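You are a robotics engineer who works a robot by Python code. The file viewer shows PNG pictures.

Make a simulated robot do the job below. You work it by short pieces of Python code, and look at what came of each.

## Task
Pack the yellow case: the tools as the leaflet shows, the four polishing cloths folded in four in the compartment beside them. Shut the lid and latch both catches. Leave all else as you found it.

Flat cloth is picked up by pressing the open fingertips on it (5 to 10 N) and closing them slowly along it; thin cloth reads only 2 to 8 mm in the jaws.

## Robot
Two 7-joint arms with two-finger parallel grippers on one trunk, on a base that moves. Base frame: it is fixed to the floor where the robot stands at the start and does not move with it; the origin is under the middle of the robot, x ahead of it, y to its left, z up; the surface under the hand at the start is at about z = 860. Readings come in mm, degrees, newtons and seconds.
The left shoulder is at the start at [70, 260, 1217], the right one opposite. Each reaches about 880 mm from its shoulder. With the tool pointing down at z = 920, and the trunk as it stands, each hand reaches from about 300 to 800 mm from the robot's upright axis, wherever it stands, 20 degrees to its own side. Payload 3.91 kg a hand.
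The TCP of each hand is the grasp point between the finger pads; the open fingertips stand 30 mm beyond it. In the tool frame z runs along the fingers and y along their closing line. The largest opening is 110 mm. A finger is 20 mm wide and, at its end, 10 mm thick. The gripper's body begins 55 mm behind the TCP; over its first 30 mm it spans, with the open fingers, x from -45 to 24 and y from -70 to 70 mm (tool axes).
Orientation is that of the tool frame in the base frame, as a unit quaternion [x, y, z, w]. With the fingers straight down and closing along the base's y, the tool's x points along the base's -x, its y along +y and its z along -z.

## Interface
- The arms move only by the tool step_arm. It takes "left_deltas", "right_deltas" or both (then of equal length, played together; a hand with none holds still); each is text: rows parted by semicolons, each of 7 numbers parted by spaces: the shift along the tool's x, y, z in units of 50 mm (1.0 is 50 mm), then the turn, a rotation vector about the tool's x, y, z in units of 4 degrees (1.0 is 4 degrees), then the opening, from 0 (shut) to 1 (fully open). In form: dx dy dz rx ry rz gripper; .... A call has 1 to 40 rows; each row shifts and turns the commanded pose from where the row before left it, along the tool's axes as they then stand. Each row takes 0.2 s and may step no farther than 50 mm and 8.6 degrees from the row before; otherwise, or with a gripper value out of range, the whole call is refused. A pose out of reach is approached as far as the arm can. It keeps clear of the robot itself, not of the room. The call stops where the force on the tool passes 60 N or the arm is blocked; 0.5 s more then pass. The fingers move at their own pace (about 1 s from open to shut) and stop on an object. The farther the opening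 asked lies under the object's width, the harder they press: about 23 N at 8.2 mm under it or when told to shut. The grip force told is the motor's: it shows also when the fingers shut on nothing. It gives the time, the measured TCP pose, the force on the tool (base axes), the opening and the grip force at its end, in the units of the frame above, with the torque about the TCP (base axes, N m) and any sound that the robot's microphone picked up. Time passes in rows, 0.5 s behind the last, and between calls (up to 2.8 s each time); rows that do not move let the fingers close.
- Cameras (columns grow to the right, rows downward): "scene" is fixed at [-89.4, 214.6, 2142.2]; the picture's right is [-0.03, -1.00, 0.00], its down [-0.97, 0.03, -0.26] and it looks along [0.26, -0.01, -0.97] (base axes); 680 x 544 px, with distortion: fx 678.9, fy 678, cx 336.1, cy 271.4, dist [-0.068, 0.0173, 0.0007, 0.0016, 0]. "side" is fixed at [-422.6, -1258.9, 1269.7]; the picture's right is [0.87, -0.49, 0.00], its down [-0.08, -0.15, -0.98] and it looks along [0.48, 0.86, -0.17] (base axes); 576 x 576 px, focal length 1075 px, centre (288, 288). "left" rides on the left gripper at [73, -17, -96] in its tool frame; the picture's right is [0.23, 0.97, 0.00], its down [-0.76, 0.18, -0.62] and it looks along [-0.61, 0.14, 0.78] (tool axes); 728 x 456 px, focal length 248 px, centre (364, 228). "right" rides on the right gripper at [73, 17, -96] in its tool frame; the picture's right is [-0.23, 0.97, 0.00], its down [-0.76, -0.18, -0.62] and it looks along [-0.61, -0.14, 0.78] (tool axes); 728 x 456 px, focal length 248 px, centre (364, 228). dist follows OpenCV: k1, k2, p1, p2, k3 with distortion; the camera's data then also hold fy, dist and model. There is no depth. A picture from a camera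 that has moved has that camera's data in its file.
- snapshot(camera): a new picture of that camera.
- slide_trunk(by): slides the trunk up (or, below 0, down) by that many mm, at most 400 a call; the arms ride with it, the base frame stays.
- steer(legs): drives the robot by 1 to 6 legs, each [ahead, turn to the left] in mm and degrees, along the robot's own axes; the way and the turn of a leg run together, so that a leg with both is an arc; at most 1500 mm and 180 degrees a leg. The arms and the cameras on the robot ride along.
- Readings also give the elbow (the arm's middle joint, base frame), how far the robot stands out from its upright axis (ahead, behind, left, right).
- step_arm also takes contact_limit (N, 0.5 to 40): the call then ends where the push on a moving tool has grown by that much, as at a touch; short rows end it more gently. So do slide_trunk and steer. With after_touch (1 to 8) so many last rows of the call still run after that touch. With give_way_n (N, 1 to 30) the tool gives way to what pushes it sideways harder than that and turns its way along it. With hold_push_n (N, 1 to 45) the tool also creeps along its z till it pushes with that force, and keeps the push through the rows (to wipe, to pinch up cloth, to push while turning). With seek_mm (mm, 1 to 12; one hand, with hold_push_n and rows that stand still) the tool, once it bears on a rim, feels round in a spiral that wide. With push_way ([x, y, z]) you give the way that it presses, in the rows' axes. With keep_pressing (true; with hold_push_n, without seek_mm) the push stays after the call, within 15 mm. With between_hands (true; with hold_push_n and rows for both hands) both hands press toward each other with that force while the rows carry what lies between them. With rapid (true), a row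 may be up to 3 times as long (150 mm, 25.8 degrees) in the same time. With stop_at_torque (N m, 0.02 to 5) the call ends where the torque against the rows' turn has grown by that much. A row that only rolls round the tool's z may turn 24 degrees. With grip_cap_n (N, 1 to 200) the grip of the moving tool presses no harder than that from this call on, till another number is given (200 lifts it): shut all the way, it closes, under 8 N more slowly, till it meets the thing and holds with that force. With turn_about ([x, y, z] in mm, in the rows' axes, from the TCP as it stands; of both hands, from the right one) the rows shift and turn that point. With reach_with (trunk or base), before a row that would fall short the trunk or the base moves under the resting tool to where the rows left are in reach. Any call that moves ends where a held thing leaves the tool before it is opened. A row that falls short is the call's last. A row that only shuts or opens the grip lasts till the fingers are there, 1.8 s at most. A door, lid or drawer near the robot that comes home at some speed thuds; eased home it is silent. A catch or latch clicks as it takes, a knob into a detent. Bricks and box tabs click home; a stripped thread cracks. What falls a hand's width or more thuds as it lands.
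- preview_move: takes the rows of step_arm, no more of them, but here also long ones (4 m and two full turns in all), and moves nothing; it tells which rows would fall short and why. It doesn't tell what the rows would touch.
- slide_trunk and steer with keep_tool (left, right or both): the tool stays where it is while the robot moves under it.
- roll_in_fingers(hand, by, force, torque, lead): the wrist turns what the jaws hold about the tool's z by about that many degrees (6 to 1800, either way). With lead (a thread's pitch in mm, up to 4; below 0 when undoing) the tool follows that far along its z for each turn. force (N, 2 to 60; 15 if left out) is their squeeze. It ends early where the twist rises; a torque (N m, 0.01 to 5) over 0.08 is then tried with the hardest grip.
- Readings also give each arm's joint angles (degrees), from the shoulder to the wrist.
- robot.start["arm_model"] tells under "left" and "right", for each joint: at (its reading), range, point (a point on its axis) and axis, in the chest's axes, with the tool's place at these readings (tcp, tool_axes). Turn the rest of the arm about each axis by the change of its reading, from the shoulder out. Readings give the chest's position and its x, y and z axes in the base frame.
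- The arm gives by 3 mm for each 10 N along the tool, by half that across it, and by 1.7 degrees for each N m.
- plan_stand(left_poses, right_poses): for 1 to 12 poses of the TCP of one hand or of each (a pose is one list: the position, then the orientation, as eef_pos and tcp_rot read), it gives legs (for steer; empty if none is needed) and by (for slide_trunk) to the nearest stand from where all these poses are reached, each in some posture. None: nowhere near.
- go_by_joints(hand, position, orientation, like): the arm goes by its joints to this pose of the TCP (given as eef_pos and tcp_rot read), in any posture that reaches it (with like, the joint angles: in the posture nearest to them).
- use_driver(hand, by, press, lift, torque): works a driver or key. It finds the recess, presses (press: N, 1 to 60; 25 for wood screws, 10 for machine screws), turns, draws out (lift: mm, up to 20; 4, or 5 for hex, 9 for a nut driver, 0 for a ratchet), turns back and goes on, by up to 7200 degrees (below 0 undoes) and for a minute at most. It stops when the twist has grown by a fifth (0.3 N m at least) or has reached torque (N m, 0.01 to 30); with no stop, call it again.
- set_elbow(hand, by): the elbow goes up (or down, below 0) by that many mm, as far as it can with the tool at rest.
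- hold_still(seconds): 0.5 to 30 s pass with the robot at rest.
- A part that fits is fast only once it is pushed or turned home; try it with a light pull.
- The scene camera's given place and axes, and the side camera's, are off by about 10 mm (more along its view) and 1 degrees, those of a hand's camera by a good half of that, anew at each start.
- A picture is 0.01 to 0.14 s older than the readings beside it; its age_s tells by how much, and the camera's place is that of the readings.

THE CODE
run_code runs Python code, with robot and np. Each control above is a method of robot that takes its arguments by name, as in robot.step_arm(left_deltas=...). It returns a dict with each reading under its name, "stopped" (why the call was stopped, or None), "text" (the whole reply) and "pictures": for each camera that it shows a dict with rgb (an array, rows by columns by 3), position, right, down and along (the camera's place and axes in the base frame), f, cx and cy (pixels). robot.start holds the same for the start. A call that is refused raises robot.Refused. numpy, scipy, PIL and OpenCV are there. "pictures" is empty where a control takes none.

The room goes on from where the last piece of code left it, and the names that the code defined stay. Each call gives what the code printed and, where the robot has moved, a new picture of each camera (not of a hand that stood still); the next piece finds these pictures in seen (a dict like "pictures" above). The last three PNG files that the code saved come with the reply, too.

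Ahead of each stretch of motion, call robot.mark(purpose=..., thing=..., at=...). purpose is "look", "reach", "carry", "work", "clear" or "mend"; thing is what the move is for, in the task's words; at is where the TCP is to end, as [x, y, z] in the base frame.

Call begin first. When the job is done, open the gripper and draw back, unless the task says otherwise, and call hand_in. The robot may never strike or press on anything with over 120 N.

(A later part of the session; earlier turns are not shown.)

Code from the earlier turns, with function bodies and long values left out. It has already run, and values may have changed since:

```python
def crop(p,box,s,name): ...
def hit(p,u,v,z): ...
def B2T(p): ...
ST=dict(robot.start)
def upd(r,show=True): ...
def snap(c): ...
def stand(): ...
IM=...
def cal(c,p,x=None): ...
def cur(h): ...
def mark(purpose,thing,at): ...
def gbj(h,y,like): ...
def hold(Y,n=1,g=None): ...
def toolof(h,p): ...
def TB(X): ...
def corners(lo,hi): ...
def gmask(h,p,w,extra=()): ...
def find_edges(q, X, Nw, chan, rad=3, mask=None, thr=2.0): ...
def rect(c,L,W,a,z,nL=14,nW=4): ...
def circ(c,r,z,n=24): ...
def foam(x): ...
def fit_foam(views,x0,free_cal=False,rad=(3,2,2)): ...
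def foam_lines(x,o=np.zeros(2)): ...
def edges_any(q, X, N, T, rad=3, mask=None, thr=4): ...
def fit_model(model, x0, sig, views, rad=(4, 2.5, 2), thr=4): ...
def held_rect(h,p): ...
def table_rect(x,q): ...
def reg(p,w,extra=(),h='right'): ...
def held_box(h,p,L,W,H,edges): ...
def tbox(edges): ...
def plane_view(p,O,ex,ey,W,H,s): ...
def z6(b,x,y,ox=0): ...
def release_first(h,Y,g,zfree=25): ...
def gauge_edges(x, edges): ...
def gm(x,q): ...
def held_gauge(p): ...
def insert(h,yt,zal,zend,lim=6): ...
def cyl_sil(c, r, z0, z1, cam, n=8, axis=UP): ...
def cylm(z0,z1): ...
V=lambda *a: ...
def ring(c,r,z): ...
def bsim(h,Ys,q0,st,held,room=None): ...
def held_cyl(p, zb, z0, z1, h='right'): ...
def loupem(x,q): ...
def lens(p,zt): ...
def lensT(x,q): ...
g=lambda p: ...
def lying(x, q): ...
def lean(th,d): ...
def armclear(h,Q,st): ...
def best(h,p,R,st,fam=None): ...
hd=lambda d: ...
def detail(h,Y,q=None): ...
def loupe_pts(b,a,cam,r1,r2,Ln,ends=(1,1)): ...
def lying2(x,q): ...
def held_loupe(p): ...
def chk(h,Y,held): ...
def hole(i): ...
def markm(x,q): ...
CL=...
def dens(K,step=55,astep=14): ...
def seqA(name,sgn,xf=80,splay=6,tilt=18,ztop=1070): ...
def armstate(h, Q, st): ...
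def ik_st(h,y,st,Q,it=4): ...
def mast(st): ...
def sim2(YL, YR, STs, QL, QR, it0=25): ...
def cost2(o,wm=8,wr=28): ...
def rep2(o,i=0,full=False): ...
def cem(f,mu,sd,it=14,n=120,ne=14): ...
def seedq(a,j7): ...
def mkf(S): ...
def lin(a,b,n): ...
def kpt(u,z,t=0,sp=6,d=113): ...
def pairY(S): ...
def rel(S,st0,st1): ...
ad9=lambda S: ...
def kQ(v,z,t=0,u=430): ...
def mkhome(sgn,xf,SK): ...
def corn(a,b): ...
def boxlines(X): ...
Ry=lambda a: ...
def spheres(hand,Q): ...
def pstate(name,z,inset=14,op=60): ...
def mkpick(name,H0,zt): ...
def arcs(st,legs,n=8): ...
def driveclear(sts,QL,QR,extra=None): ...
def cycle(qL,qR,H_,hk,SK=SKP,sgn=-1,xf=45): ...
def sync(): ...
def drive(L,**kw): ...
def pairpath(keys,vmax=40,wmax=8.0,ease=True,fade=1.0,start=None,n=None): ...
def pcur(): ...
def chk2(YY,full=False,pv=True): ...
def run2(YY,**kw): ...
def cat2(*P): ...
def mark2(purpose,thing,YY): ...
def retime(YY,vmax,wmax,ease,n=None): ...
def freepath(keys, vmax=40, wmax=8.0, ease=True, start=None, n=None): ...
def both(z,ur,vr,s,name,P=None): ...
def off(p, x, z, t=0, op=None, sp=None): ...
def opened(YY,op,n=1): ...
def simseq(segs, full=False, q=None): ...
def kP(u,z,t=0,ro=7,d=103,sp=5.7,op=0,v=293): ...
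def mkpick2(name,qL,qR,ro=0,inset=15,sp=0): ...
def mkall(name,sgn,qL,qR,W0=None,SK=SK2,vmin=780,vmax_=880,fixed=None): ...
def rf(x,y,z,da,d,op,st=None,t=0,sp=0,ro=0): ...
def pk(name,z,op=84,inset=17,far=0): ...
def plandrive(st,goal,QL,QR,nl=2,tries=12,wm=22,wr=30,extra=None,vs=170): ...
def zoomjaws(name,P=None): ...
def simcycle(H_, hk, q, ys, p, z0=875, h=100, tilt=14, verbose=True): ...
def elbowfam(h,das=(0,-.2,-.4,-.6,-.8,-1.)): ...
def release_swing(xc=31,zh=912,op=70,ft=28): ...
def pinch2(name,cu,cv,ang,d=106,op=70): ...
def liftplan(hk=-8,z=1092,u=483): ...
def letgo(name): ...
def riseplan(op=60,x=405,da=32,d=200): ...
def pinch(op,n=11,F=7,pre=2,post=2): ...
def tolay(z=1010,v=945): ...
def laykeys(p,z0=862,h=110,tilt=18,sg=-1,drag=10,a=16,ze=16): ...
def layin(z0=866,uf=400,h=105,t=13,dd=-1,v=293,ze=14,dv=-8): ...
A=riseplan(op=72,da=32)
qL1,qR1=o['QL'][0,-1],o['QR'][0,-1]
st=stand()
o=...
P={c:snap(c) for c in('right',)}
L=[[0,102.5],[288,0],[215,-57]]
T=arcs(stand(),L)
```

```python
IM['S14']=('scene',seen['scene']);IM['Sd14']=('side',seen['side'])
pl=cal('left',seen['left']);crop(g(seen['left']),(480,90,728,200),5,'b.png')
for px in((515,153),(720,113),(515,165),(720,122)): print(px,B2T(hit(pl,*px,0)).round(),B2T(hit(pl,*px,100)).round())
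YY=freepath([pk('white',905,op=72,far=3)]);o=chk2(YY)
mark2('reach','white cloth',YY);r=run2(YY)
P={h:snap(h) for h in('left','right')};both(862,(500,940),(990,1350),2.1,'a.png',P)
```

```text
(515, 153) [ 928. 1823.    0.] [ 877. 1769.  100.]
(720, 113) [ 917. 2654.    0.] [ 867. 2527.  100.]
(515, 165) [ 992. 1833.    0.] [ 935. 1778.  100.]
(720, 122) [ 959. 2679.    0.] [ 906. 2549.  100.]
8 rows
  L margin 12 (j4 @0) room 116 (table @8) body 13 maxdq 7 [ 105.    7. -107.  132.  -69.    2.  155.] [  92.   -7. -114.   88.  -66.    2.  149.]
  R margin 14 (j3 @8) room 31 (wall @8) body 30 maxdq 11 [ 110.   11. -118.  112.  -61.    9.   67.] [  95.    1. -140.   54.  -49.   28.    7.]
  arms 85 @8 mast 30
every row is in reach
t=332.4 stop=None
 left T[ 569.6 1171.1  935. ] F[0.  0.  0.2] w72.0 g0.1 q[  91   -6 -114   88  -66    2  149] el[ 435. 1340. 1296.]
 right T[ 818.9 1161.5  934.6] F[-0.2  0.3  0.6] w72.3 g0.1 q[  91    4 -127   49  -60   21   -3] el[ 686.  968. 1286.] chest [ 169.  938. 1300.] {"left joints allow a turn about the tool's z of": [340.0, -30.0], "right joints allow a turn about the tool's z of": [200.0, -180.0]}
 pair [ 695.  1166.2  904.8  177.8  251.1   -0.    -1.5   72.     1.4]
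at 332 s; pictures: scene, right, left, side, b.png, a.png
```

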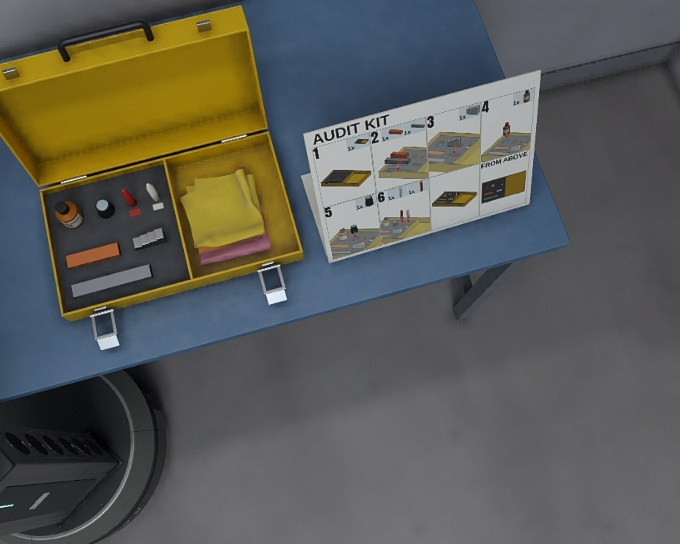

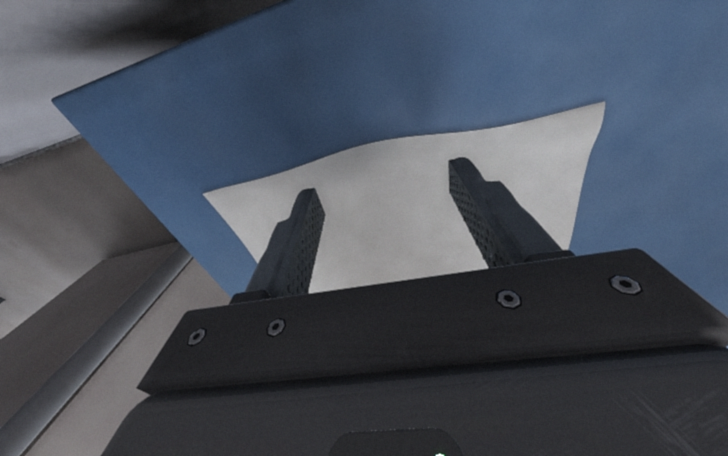

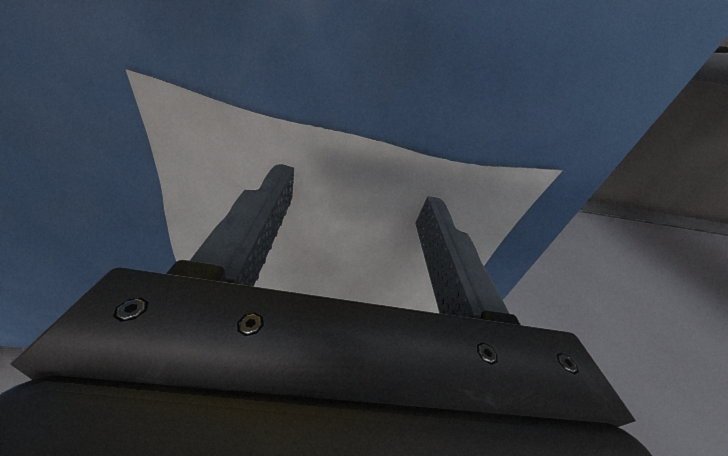

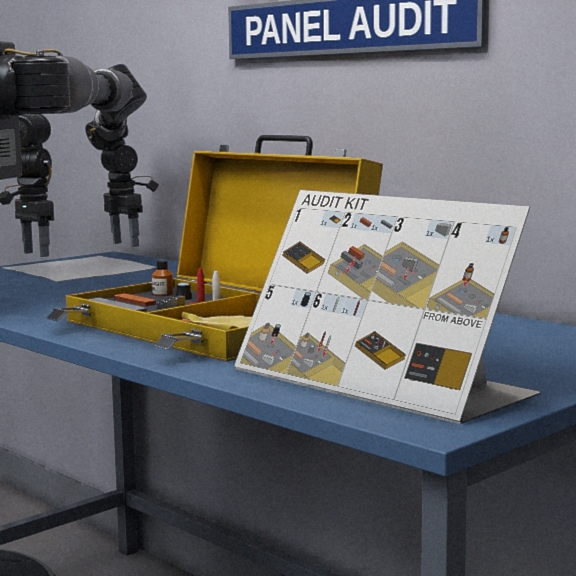

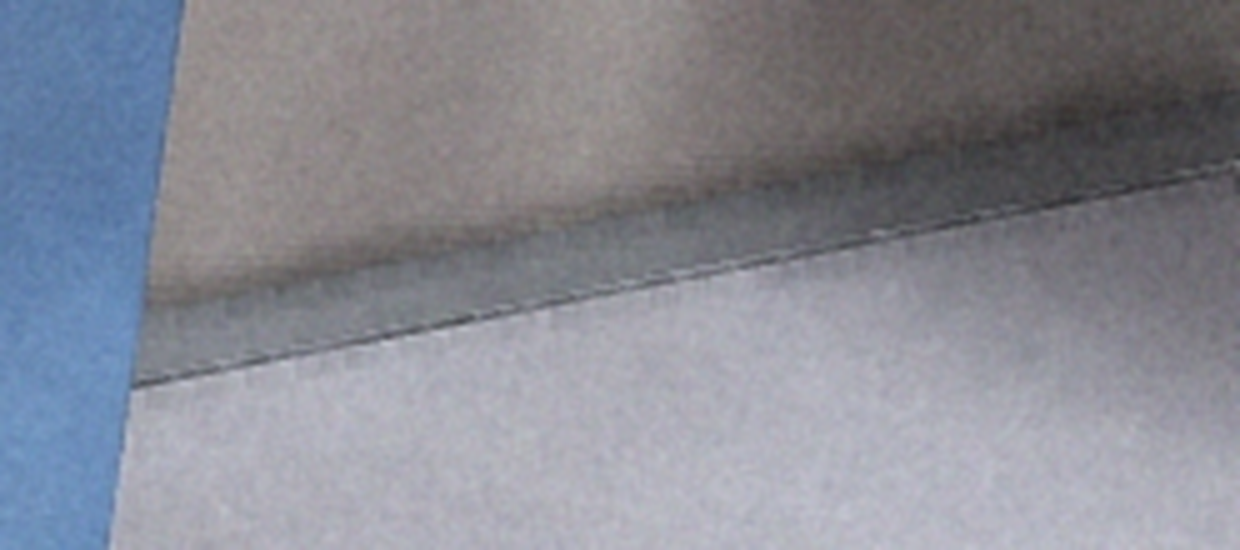

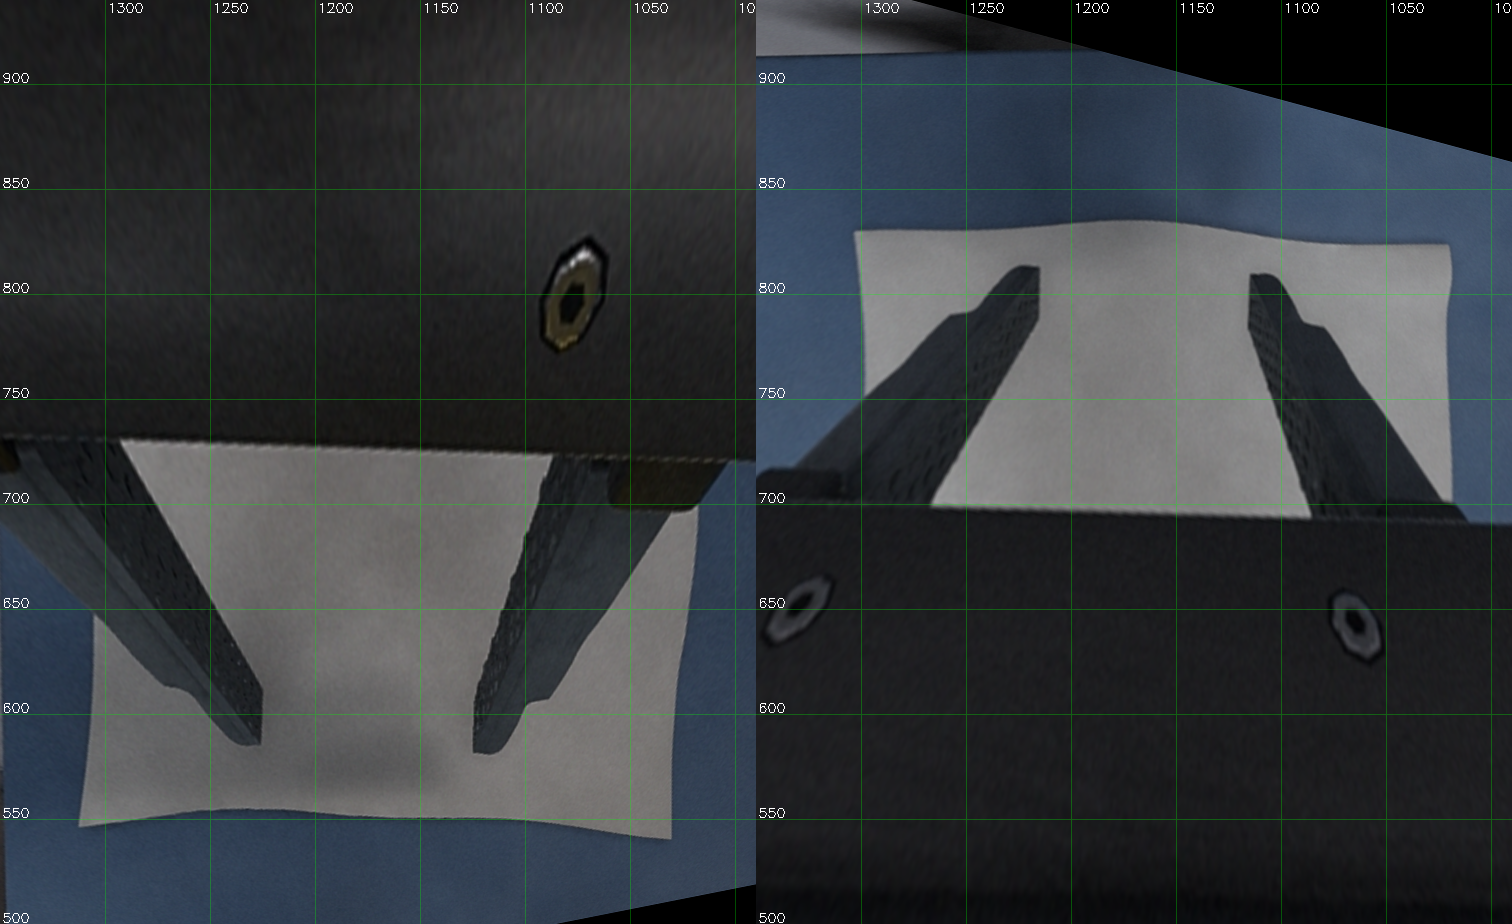

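```python
CL['white']=((552,1171),(835,1161.5))
s=pk('white',866,op=72,far=3,inset=16)
YY=freepath([s],vmax=25);o=chk2(YY,pv=False)
mark2('reach','white cloth',YY);r=run2(YY)
mark('work','white cloth',YY[1][-1]-[0,0,4,0,0,0,0]);r=pinch(72,n=13)
P=zoomjaws('b.png');both(862,(510,870),(1010,1330),2.2,'a.png',P)
```

```text
3 rows
  L margin 16 (j2 @3) room 77 (table @3) body 11 maxdq 2 [  91.   -6. -114.   88.  -66.    2.  149.] [  87.   -7. -117.   84.  -63.   -0.  147.]
  R margin 24 (j5 @0) room 29 (wall @0) body 28 maxdq 3 [  91.    3. -127.   49.  -60.   21.   -3.] [  86.    1. -129.   43.  -58.   21.   -4.]
  arms 86 @3 mast 29
t=333.6 stop=None
 left T[ 567.9 1170.5  895.3] F[-0.3 -0.8 -0.1] w72.0 g0.1 q[  87   -7 -117   84  -64   -1  147] el[ 435. 1333. 1267.]
 right T[ 816.5 1162.9  896.1] F[-0.1  0.2  0.7] w72.3 g0.1 q[  85    2 -124   41  -61   18   -8] el[ 676.  978. 1249.] chest [ 168.  938. 1302.] {"left joints allow a turn about the tool's z of": [330.0, -30.0], "right joints allow a turn about the tool's z of": [220.0, -180.0]}
 pair [ 693.  1166.8  865.7  178.2  250.1    0.2   -1.4   72.     1.5]
t=343.9 stop=None
 left T[ 567.1 1170.3  891.5] F[ 1.8 -1.6  7.1] w5.1 g2.3 q[  86   -7 -117   84  -64   -1  147] el[ 435. 1333. 1262.]
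 right T[ 817.7 1163.   892. ] F[-1.9  0.4  6.7] w7.2 g3.2 q[  84    0 -125   38  -61   20   -9] el[ 670.  982. 1243.] chest [ 167.  937. 1302.] {'left_mean force': [2.09, -1.06, 6.97], 'right_mean force': [-1.82, -0.13, 6.64], "left joints allow a turn about the tool's z of": [330.0, -30.0], "right joints allow a turn about the tool's z of": [220.0, -180.0]}
 pair [ 693.2 1166.7  861.8  178.3  252.1    0.1   -1.3    0.     1.6]
at 344 s; pictures: scene, right, left, side, b.png, a.png
```

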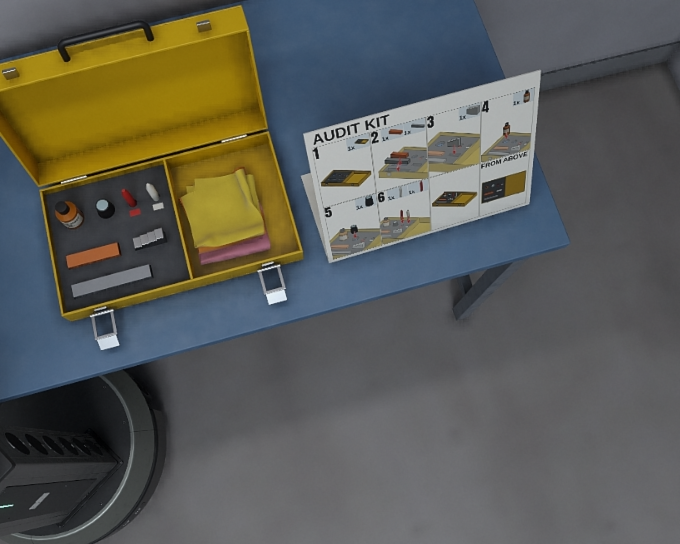

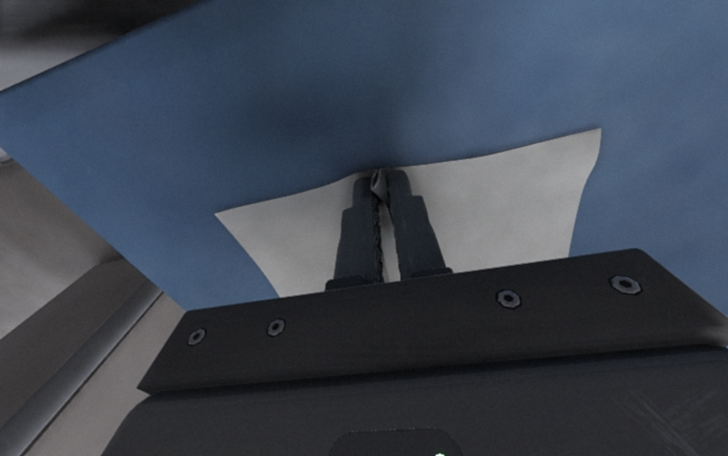

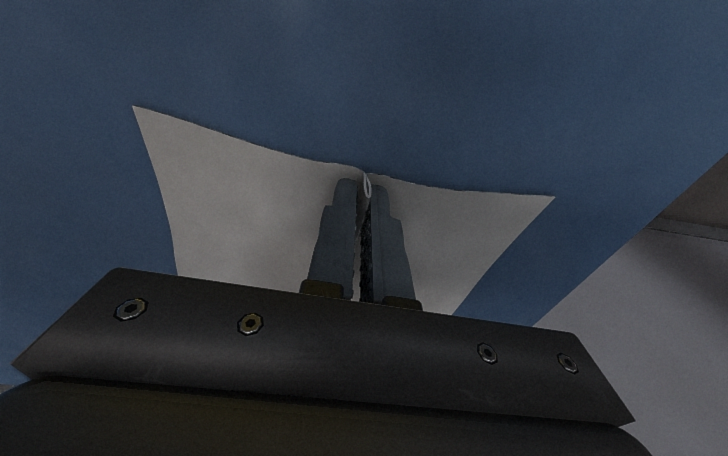

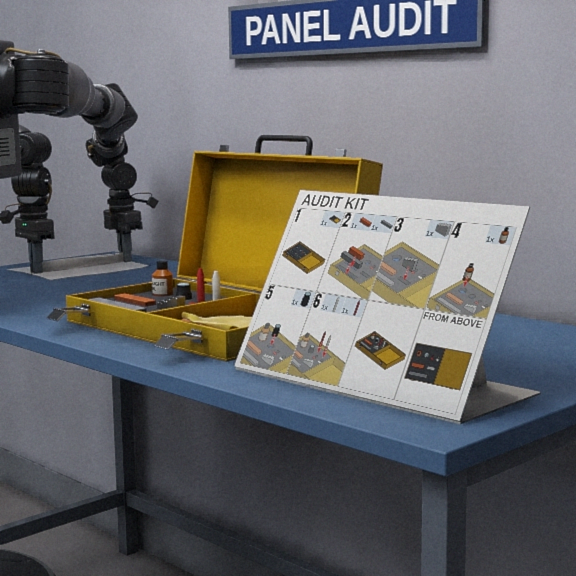

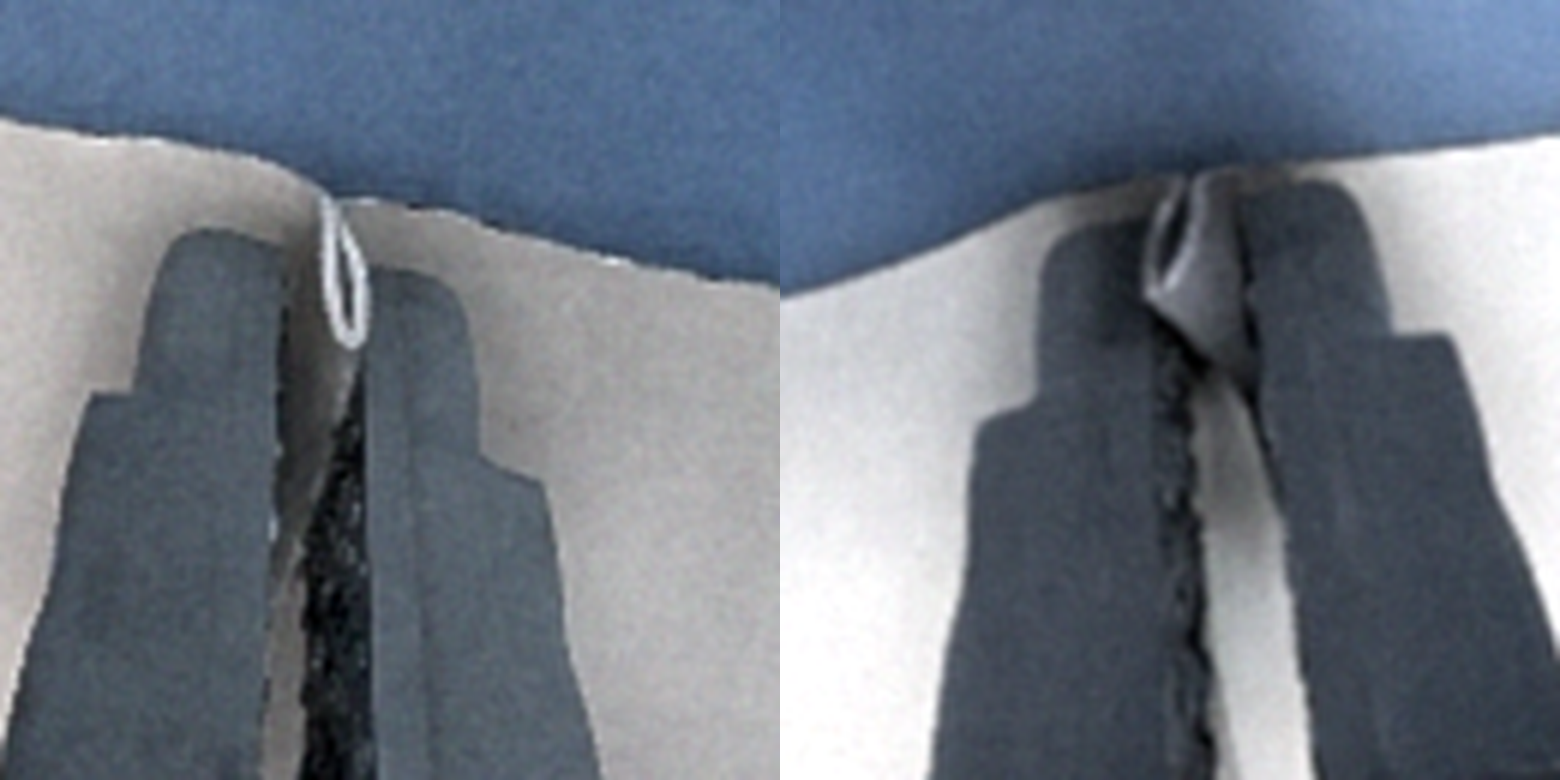

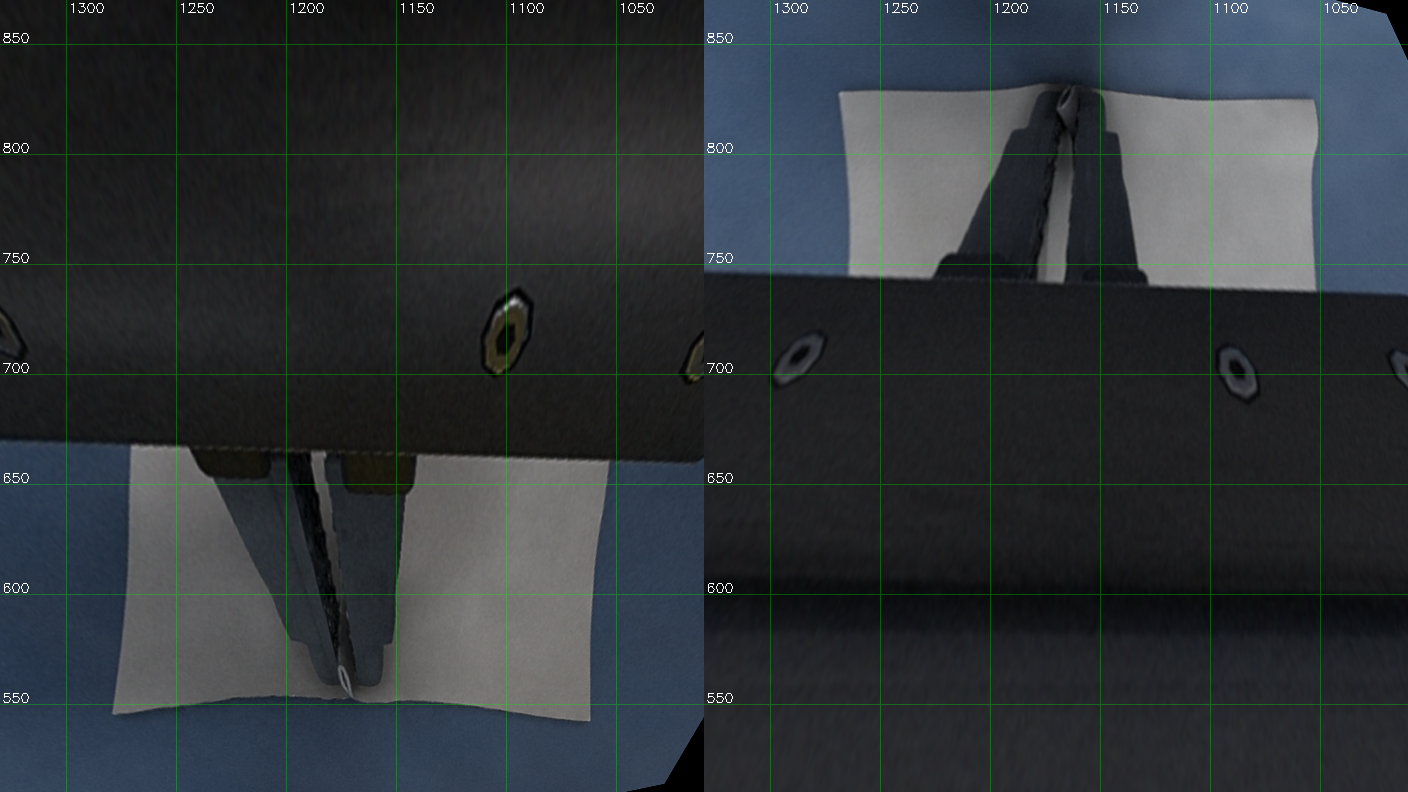

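```python
p=pcur();a=p.copy();a[2]+=3;b=p.copy();b[2]=895;b[4]-=1.5
A0=pairpath([p,a],n=1);A1=pairpath([a,b],vmax=9,ease=False,start=(A0[0][-1],A0[1][-1]))
YY=cat2(A0,opened(A0,0,3),A1)
mark2('work','white cloth',YY);r=run2(YY);P=zoomjaws('b.png')
```

```text
t=346.0 stop=None
 left T[ 567.7 1170.9  922.1] F[ 0.5 -0.2  0.4] w2.7 g23.4 q[  89   -6 -114   87  -66    0  149] el[ 435. 1339. 1283.]
 right T[ 817.7 1162.4  922. ] F[-0.   0.3  0.5] w2.7 g21.1 q[  88    3 -122   45  -64   17   -7] el[ 682.  971. 1269.] chest [ 169.  938. 1302.] {"left joints allow a turn about the tool's z of": [340.0, -30.0], "right joints allow a turn about the tool's z of": [210.0, -180.0]}
 pair [ 693.6 1166.7  892.1  178.   251.8    0.1   -1.6    0.     1.7]
at 346 s; pictures: scene, right, left, side, b.png
```

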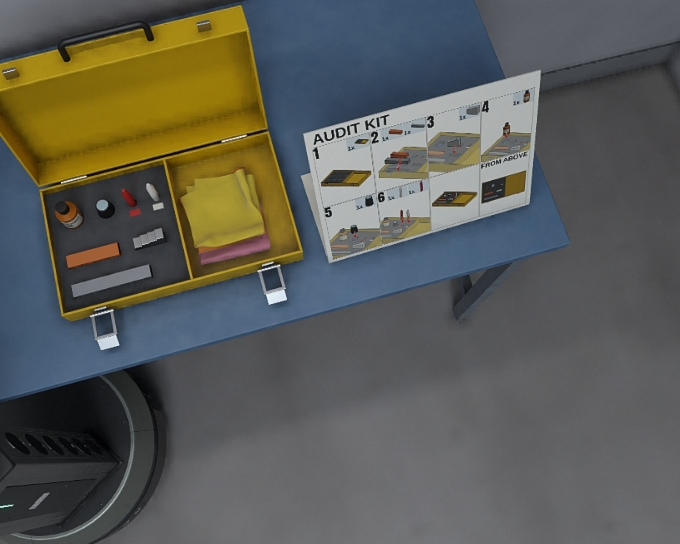

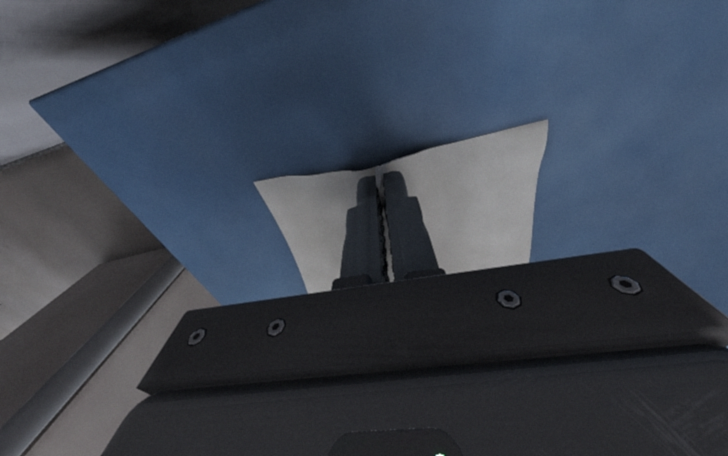

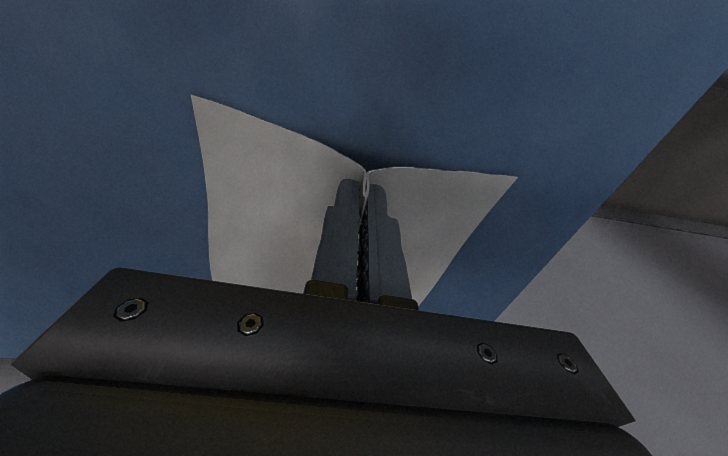

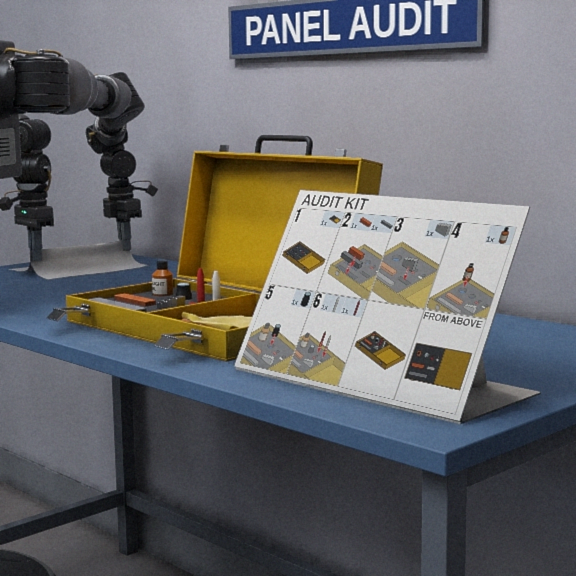

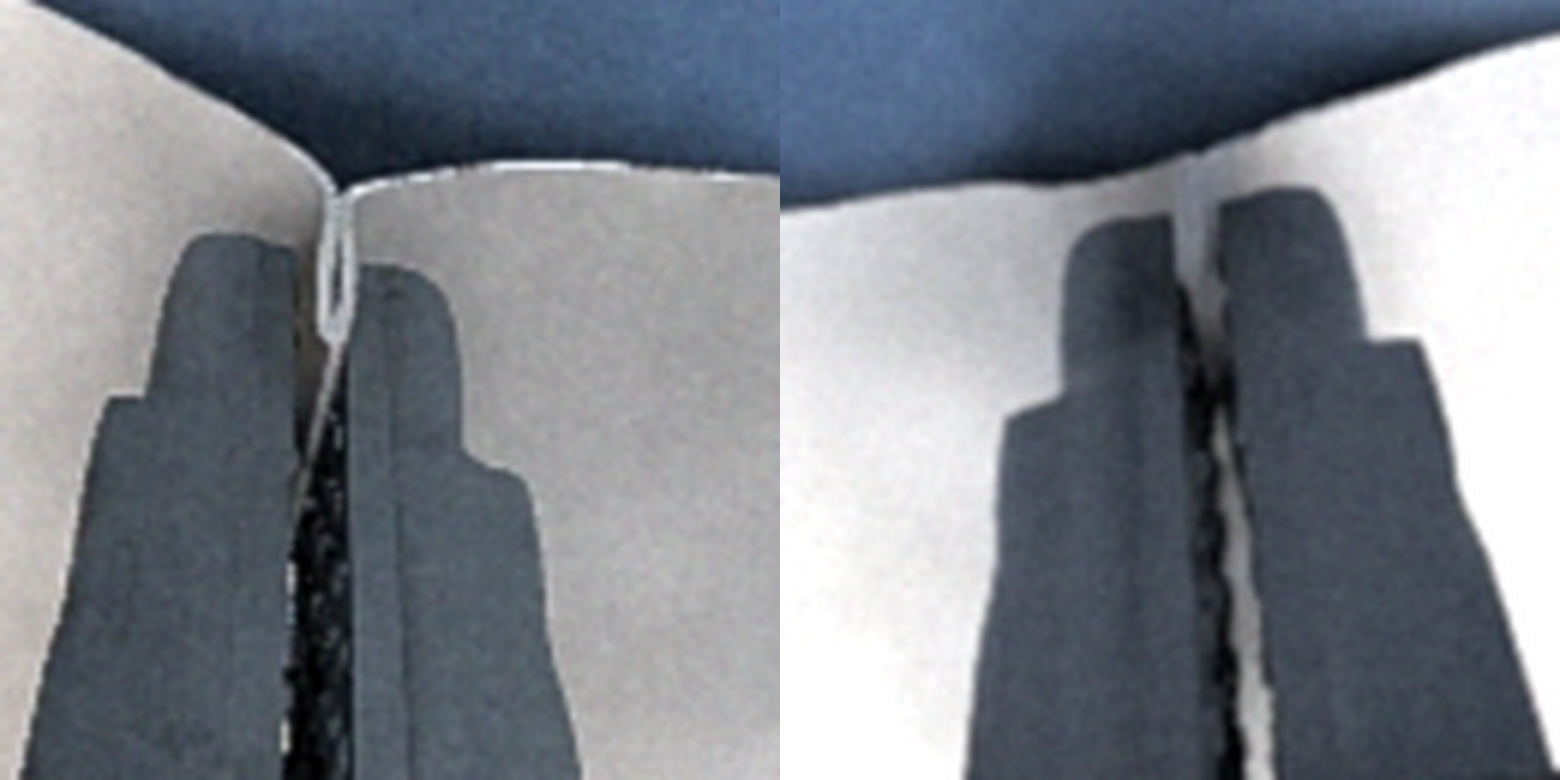

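```python
A=tolay(z=1003,v=935);o=chk2(A)
L=[[-218,57],[-288,0],[0,-40]];T=arcs(stand(),L);cl=[x.min().round() for x in driveclear(T,o['QL'][0,-1],o['QR'][0,-1])];print(T[-1].round(1),cl)
mark2('carry','white cloth',A);r=run2(A)
if min(ST['left_grip_width'],ST['right_grip_width'])>1.5 and min(cl)>24:
    mark('carry','white cloth',[515,930,1033]);r=drive(L);print(pcur().round(1))
    p=pcur();K,Lx=laykeys(p,h=108,tilt=14);A=pairpath(K,vmax=22);o=chk2(A,pv=False);fam=elbowfam('right',(0,-.3,-.6,-.9))
```

```text
10 rows
  L margin 13 (j5 @5) room 103 (table @0) body 13 maxdq 6 [  89.   -6. -114.   87.  -66.    0.  149.] [ 104.   22. -112.  111.  -70.    6.  124.]
  R margin 6 (j5 @10) room 31 (wall @0) body 7 maxdq 3 [  88.    3. -122.   45.  -64.   17.   -7.] [  96.  -10. -114.   41.  -78.   22.   15.]
  arms 92 @0 mast 29
every row is in reach
[  70.8  465.6   50.2 1301.7] [np.float64(137.0), np.float64(130.0), np.float64(29.0)]
t=348.7 stop=None
 left T[ 484.5 1339.4 1034.4] F[-0.  -0.6 -0.4] w2.7 g23.3 q[ 104   22 -113  110  -70    7  124] el[ 315. 1485. 1379.]
 right T[ 720.6 1256.6 1034.6] F[-0.1  0.3  0.4] w2.7 g20.9 q[  98  -10 -119   45  -73   28   19] el[ 628. 1034. 1339.] chest [ 169.  937. 1300.] {"left joints allow a turn about the tool's z of": [300.0, -50.0], "right joints allow a turn about the tool's z of": [160.0, -210.0]}
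 pair [ 602.4 1298.  1004.5  160.7  250.    -0.1    0.2    0.    -0.3]
t=355.3 stop=None
 left T[ 254.2  941.4 1034.3] F[ 0.5  0.1 -0.4] w2.7 g23.2 q[ 104   22 -112  110  -70    7  124] el[  50. 1030. 1378.]
 right T[ 504.5  932.1 1034.6] F[-0.7  0.3  0.2] w2.7 g21.0 q[  98  -10 -120   45  -73   28   19] el[ 480.  693. 1339.] chest [  71.  464. 1300.] 
stand [  71.2  464.1   50.4 1299.7]
[ 379.3  936.6 1004.5  177.9  250.5   -0.3   -0.     0.    -0. ]
10 rows
  L margin 8 (j5 @10) room 75 (table @10) body 17 maxdq 5 [ 104.   23. -113.  110.  -69.    7.  124.] [  89.   -4. -121.  118.  -76.  -20.  161.]
  R margin 11 (j5 @0) room 23 (hook2 @10) body 7 maxdq 8 [  98.  -10. -120.   44.  -73.   28.   19.] [  86.   21. -112.   99.  -56.  -16.   38.]
  arms 117 @0 mast 102
0 [  98.  -10. -120.   44.  -73.   28.   19.] [ True] [ 478.  693. 1338.]
-0.3 [ 100.  -10. -124.   48.  -69.   31.   23.] [ True] [ 478.  692. 1347.]
-0.6 [ 102.  -10. -129.   50.  -64.   35.   27.] [ True] [ 478.  691. 1356.]
-0.9 [ 104.  -11. -134.   53.  -58.   37.   32.] [ True] [ 476.  690. 1366.]
at 355 s; pictures: scene, right, left, side
```

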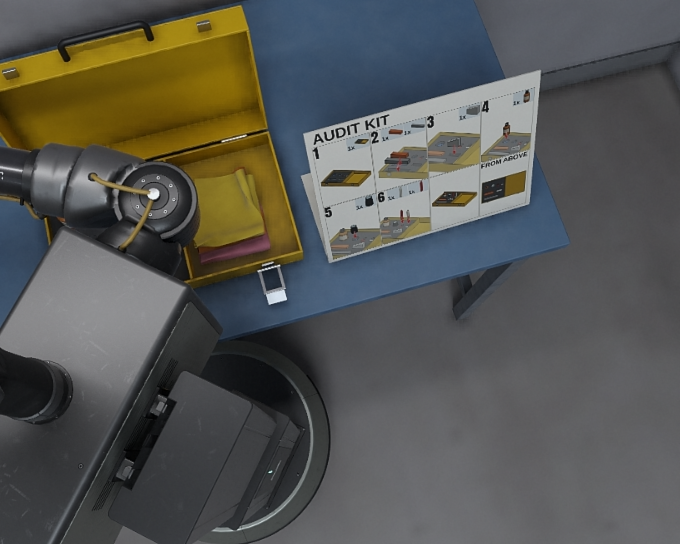

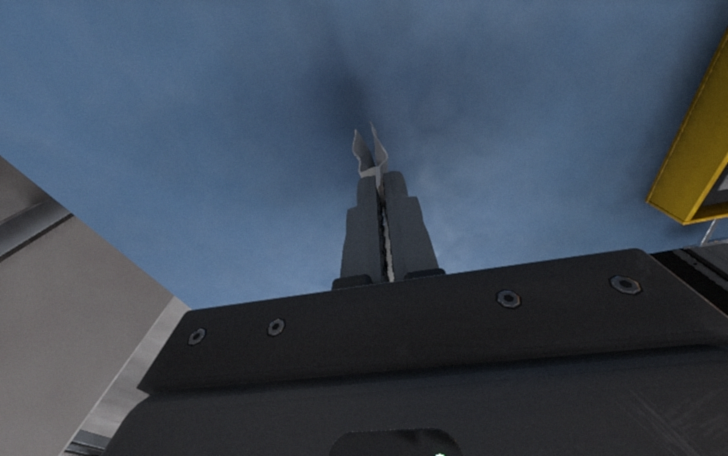

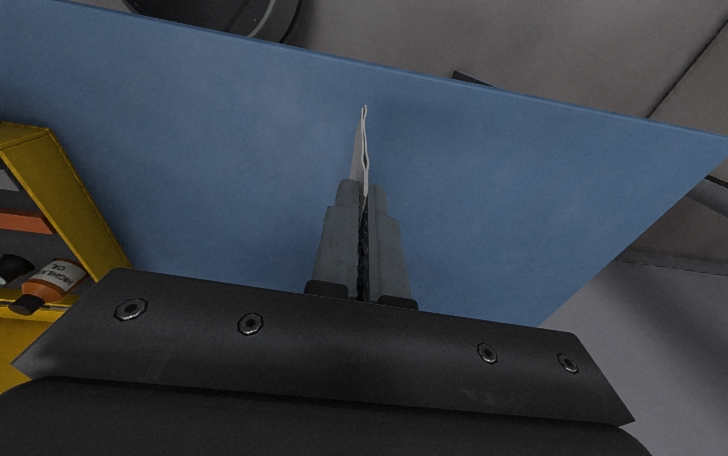

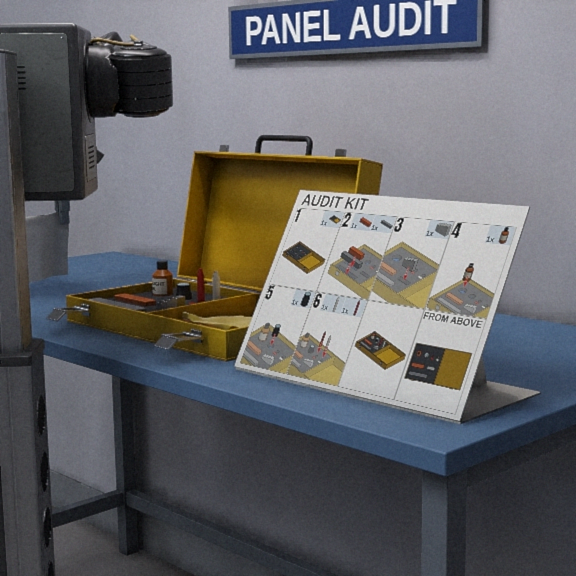

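```python
mark('work','white cloth',cur('right'));r=upd(robot.set_elbow(hand='right',by=24));sync()
p=pcur();z0=862;h_=108;Lx=139
K=[p,off(p,-2,z0+h_+12,2),off(p,-14,z0+h_-2,5),off(p,-42,z0+h_-17,7),off(p,-80,z0+0.56*h_,10),off(p,-Lx+22,z0+29,13),off(p,-Lx,z0+14,14)]
A=pairpath(K,vmax=20);o=chk2(A,pv=False)
if o['drR'].min()>22:
    mark2('work','white cloth',A);r=run2(A)
    P={h:snap(h) for h in('left','right')};both(864,(200,580),(700,980),2.4,'a.png',P)
```

```text
t=356.3 stop=None
 left T[ 254.5  941.  1034.5] F[ 0.3 -0.5 -0.5] w2.7 g22.8 q[ 104   22 -112  110  -70    7  124] el[  50. 1030. 1378.]
 right T[ 504.7  932.1 1034.6] F[-0.7  0.2  0.3] w2.7 g21.1 q[ 102  -10 -128   50  -64   34   27] el[ 479.  691. 1356.] chest [  72.  464. 1299.] 
12 rows
  L margin 8 (j5 @12) room 73 (table @12) body 15 maxdq 5 [ 104.   23. -112.  110.  -70.    7.  124.] [  88.   -5. -121.  118.  -76.  -20.  162.]
  R margin 13 (j2 @0) room 39 (lidtop @12) body 6 maxdq 9 [ 102.  -10. -129.   50.  -64.   34.   27.] [  91.   19. -123.  101.  -47.  -14.   41.]
  arms 114 @0 mast 102
t=359.2 stop=None
 left T[249.4 794.9 905. ] F[ 0.4 -0.3 -0.1] w2.7 g23.2 q[  90   -6 -124  119  -73  -20  163] el[ 206.  928. 1284.]
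 right T[499.8 785.2 905.3] F[-0.7  0.6  0.6] w2.7 g21.2 q[  92   18 -125  102  -46  -14   42] el[ 624.  575. 1297.] chest [  72.  463. 1299.] {"left joints allow a turn about the tool's z of": [340.0, -10.0], "right joints allow a turn about the tool's z of": [140.0, -220.0]}
 pair [374.9 797.2 876.  177.8 250.4  13.8   0.2   0.    0. ]
at 359 s; pictures: scene, right, left, side, a.png
```

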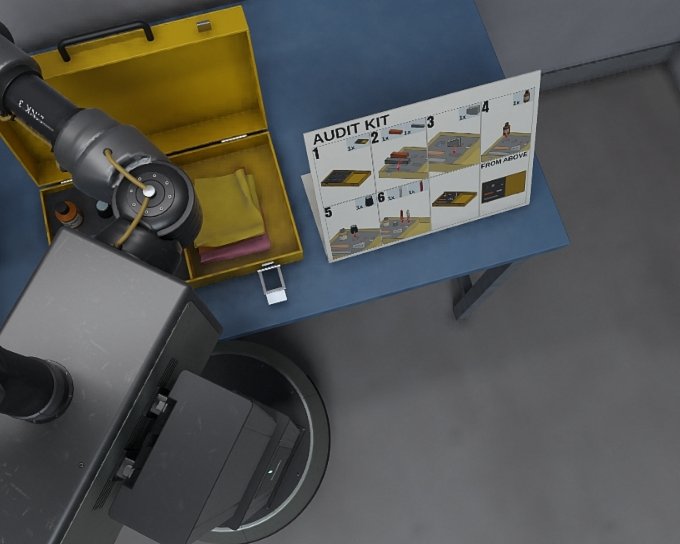

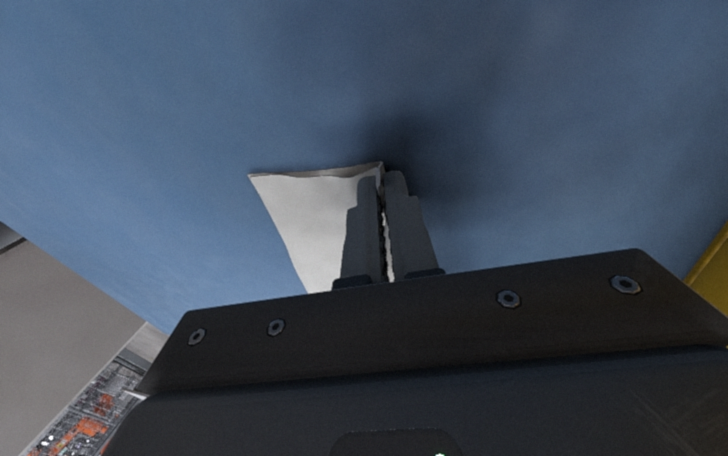

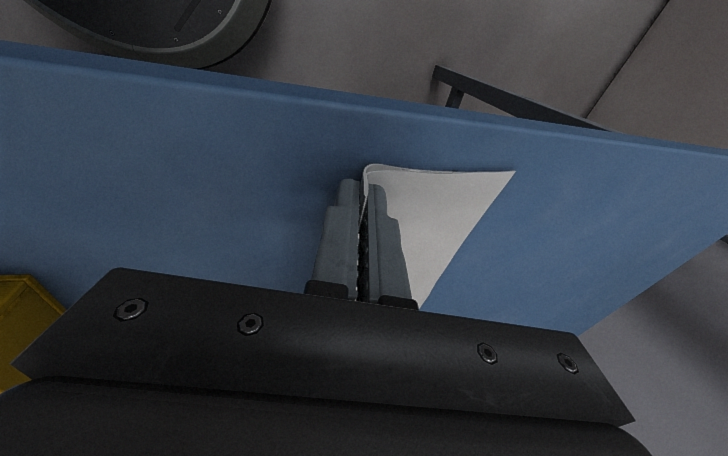

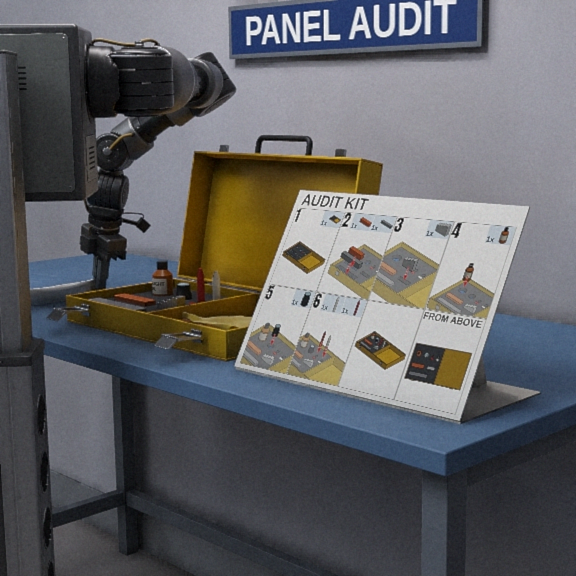

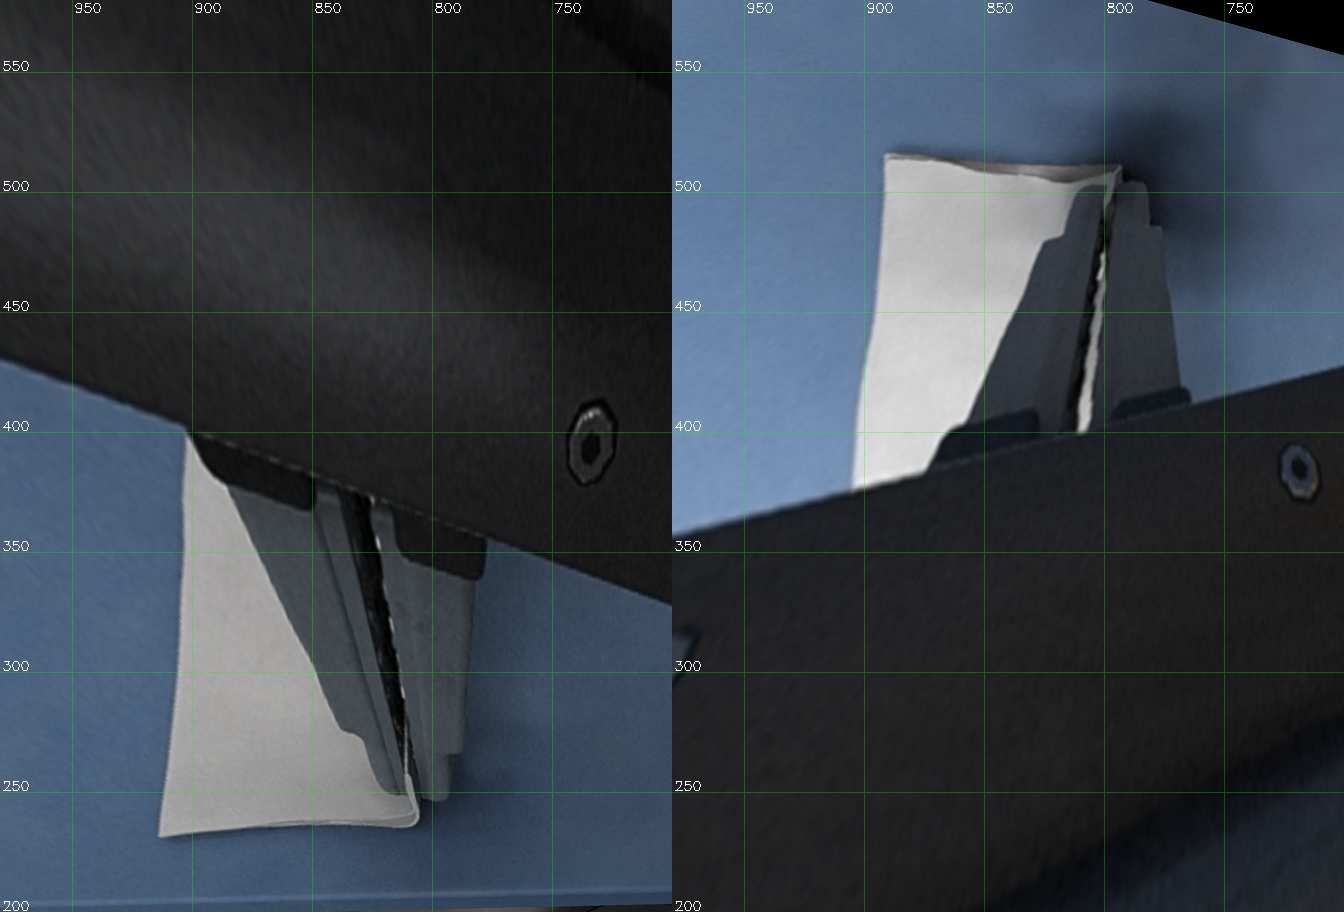

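```python
YY=release_swing(xc=37,op=72,ft=23);o=chk2(YY,pv=False)
if o['drR'].min()>18:
    mark2('reach','white cloth',YY);r=run2(YY)
    P={h:snap(h) for h in('left','right')};both(864,(200,580),(700,980),2.4,'a.png',P)
```

```text
15 rows
  L margin 7 (j7 @2) room 73 (table @1) body 12 maxdq 14 [  90.   -6. -124.  119.  -73.  -20.  163.] [  97.   -0. -126.   83.  -53.   16.   32.]
  R margin 18 (j7 @15) room 42 (lidtop @1) body 33 maxdq 10 [  93.   18. -125.  102.  -46.  -13.   42.] [  92.    4. -113.  107.  -66.   -9.  154.]
  arms 29 @15 mast 101
t=363.8 stop=None
 left T[379.3 891.1 941.3] F[ 0.4 -0.4 -0.2] w70.5 g0.1 q[  97   -1 -126   82  -53   16   32] el[ 179.  955. 1330.]
 right T[374.4 777.  941.6] F[-0.   0.2  0.7] w70.8 g0.1 q[  91    4 -112  108  -66  -10  154] el[ 559.  644. 1297.] chest [  72.  464. 1300.] {"left joints allow a turn about the tool's z of": [210.0, -150.0], "right joints allow a turn about the tool's z of": [20.0, -330.0]}
 pair [376.8 834.2 911.6  87.6 109.   -0.1   5.   72.   -0.2]
at 364 s; pictures: scene, right, left, side, a.png
```

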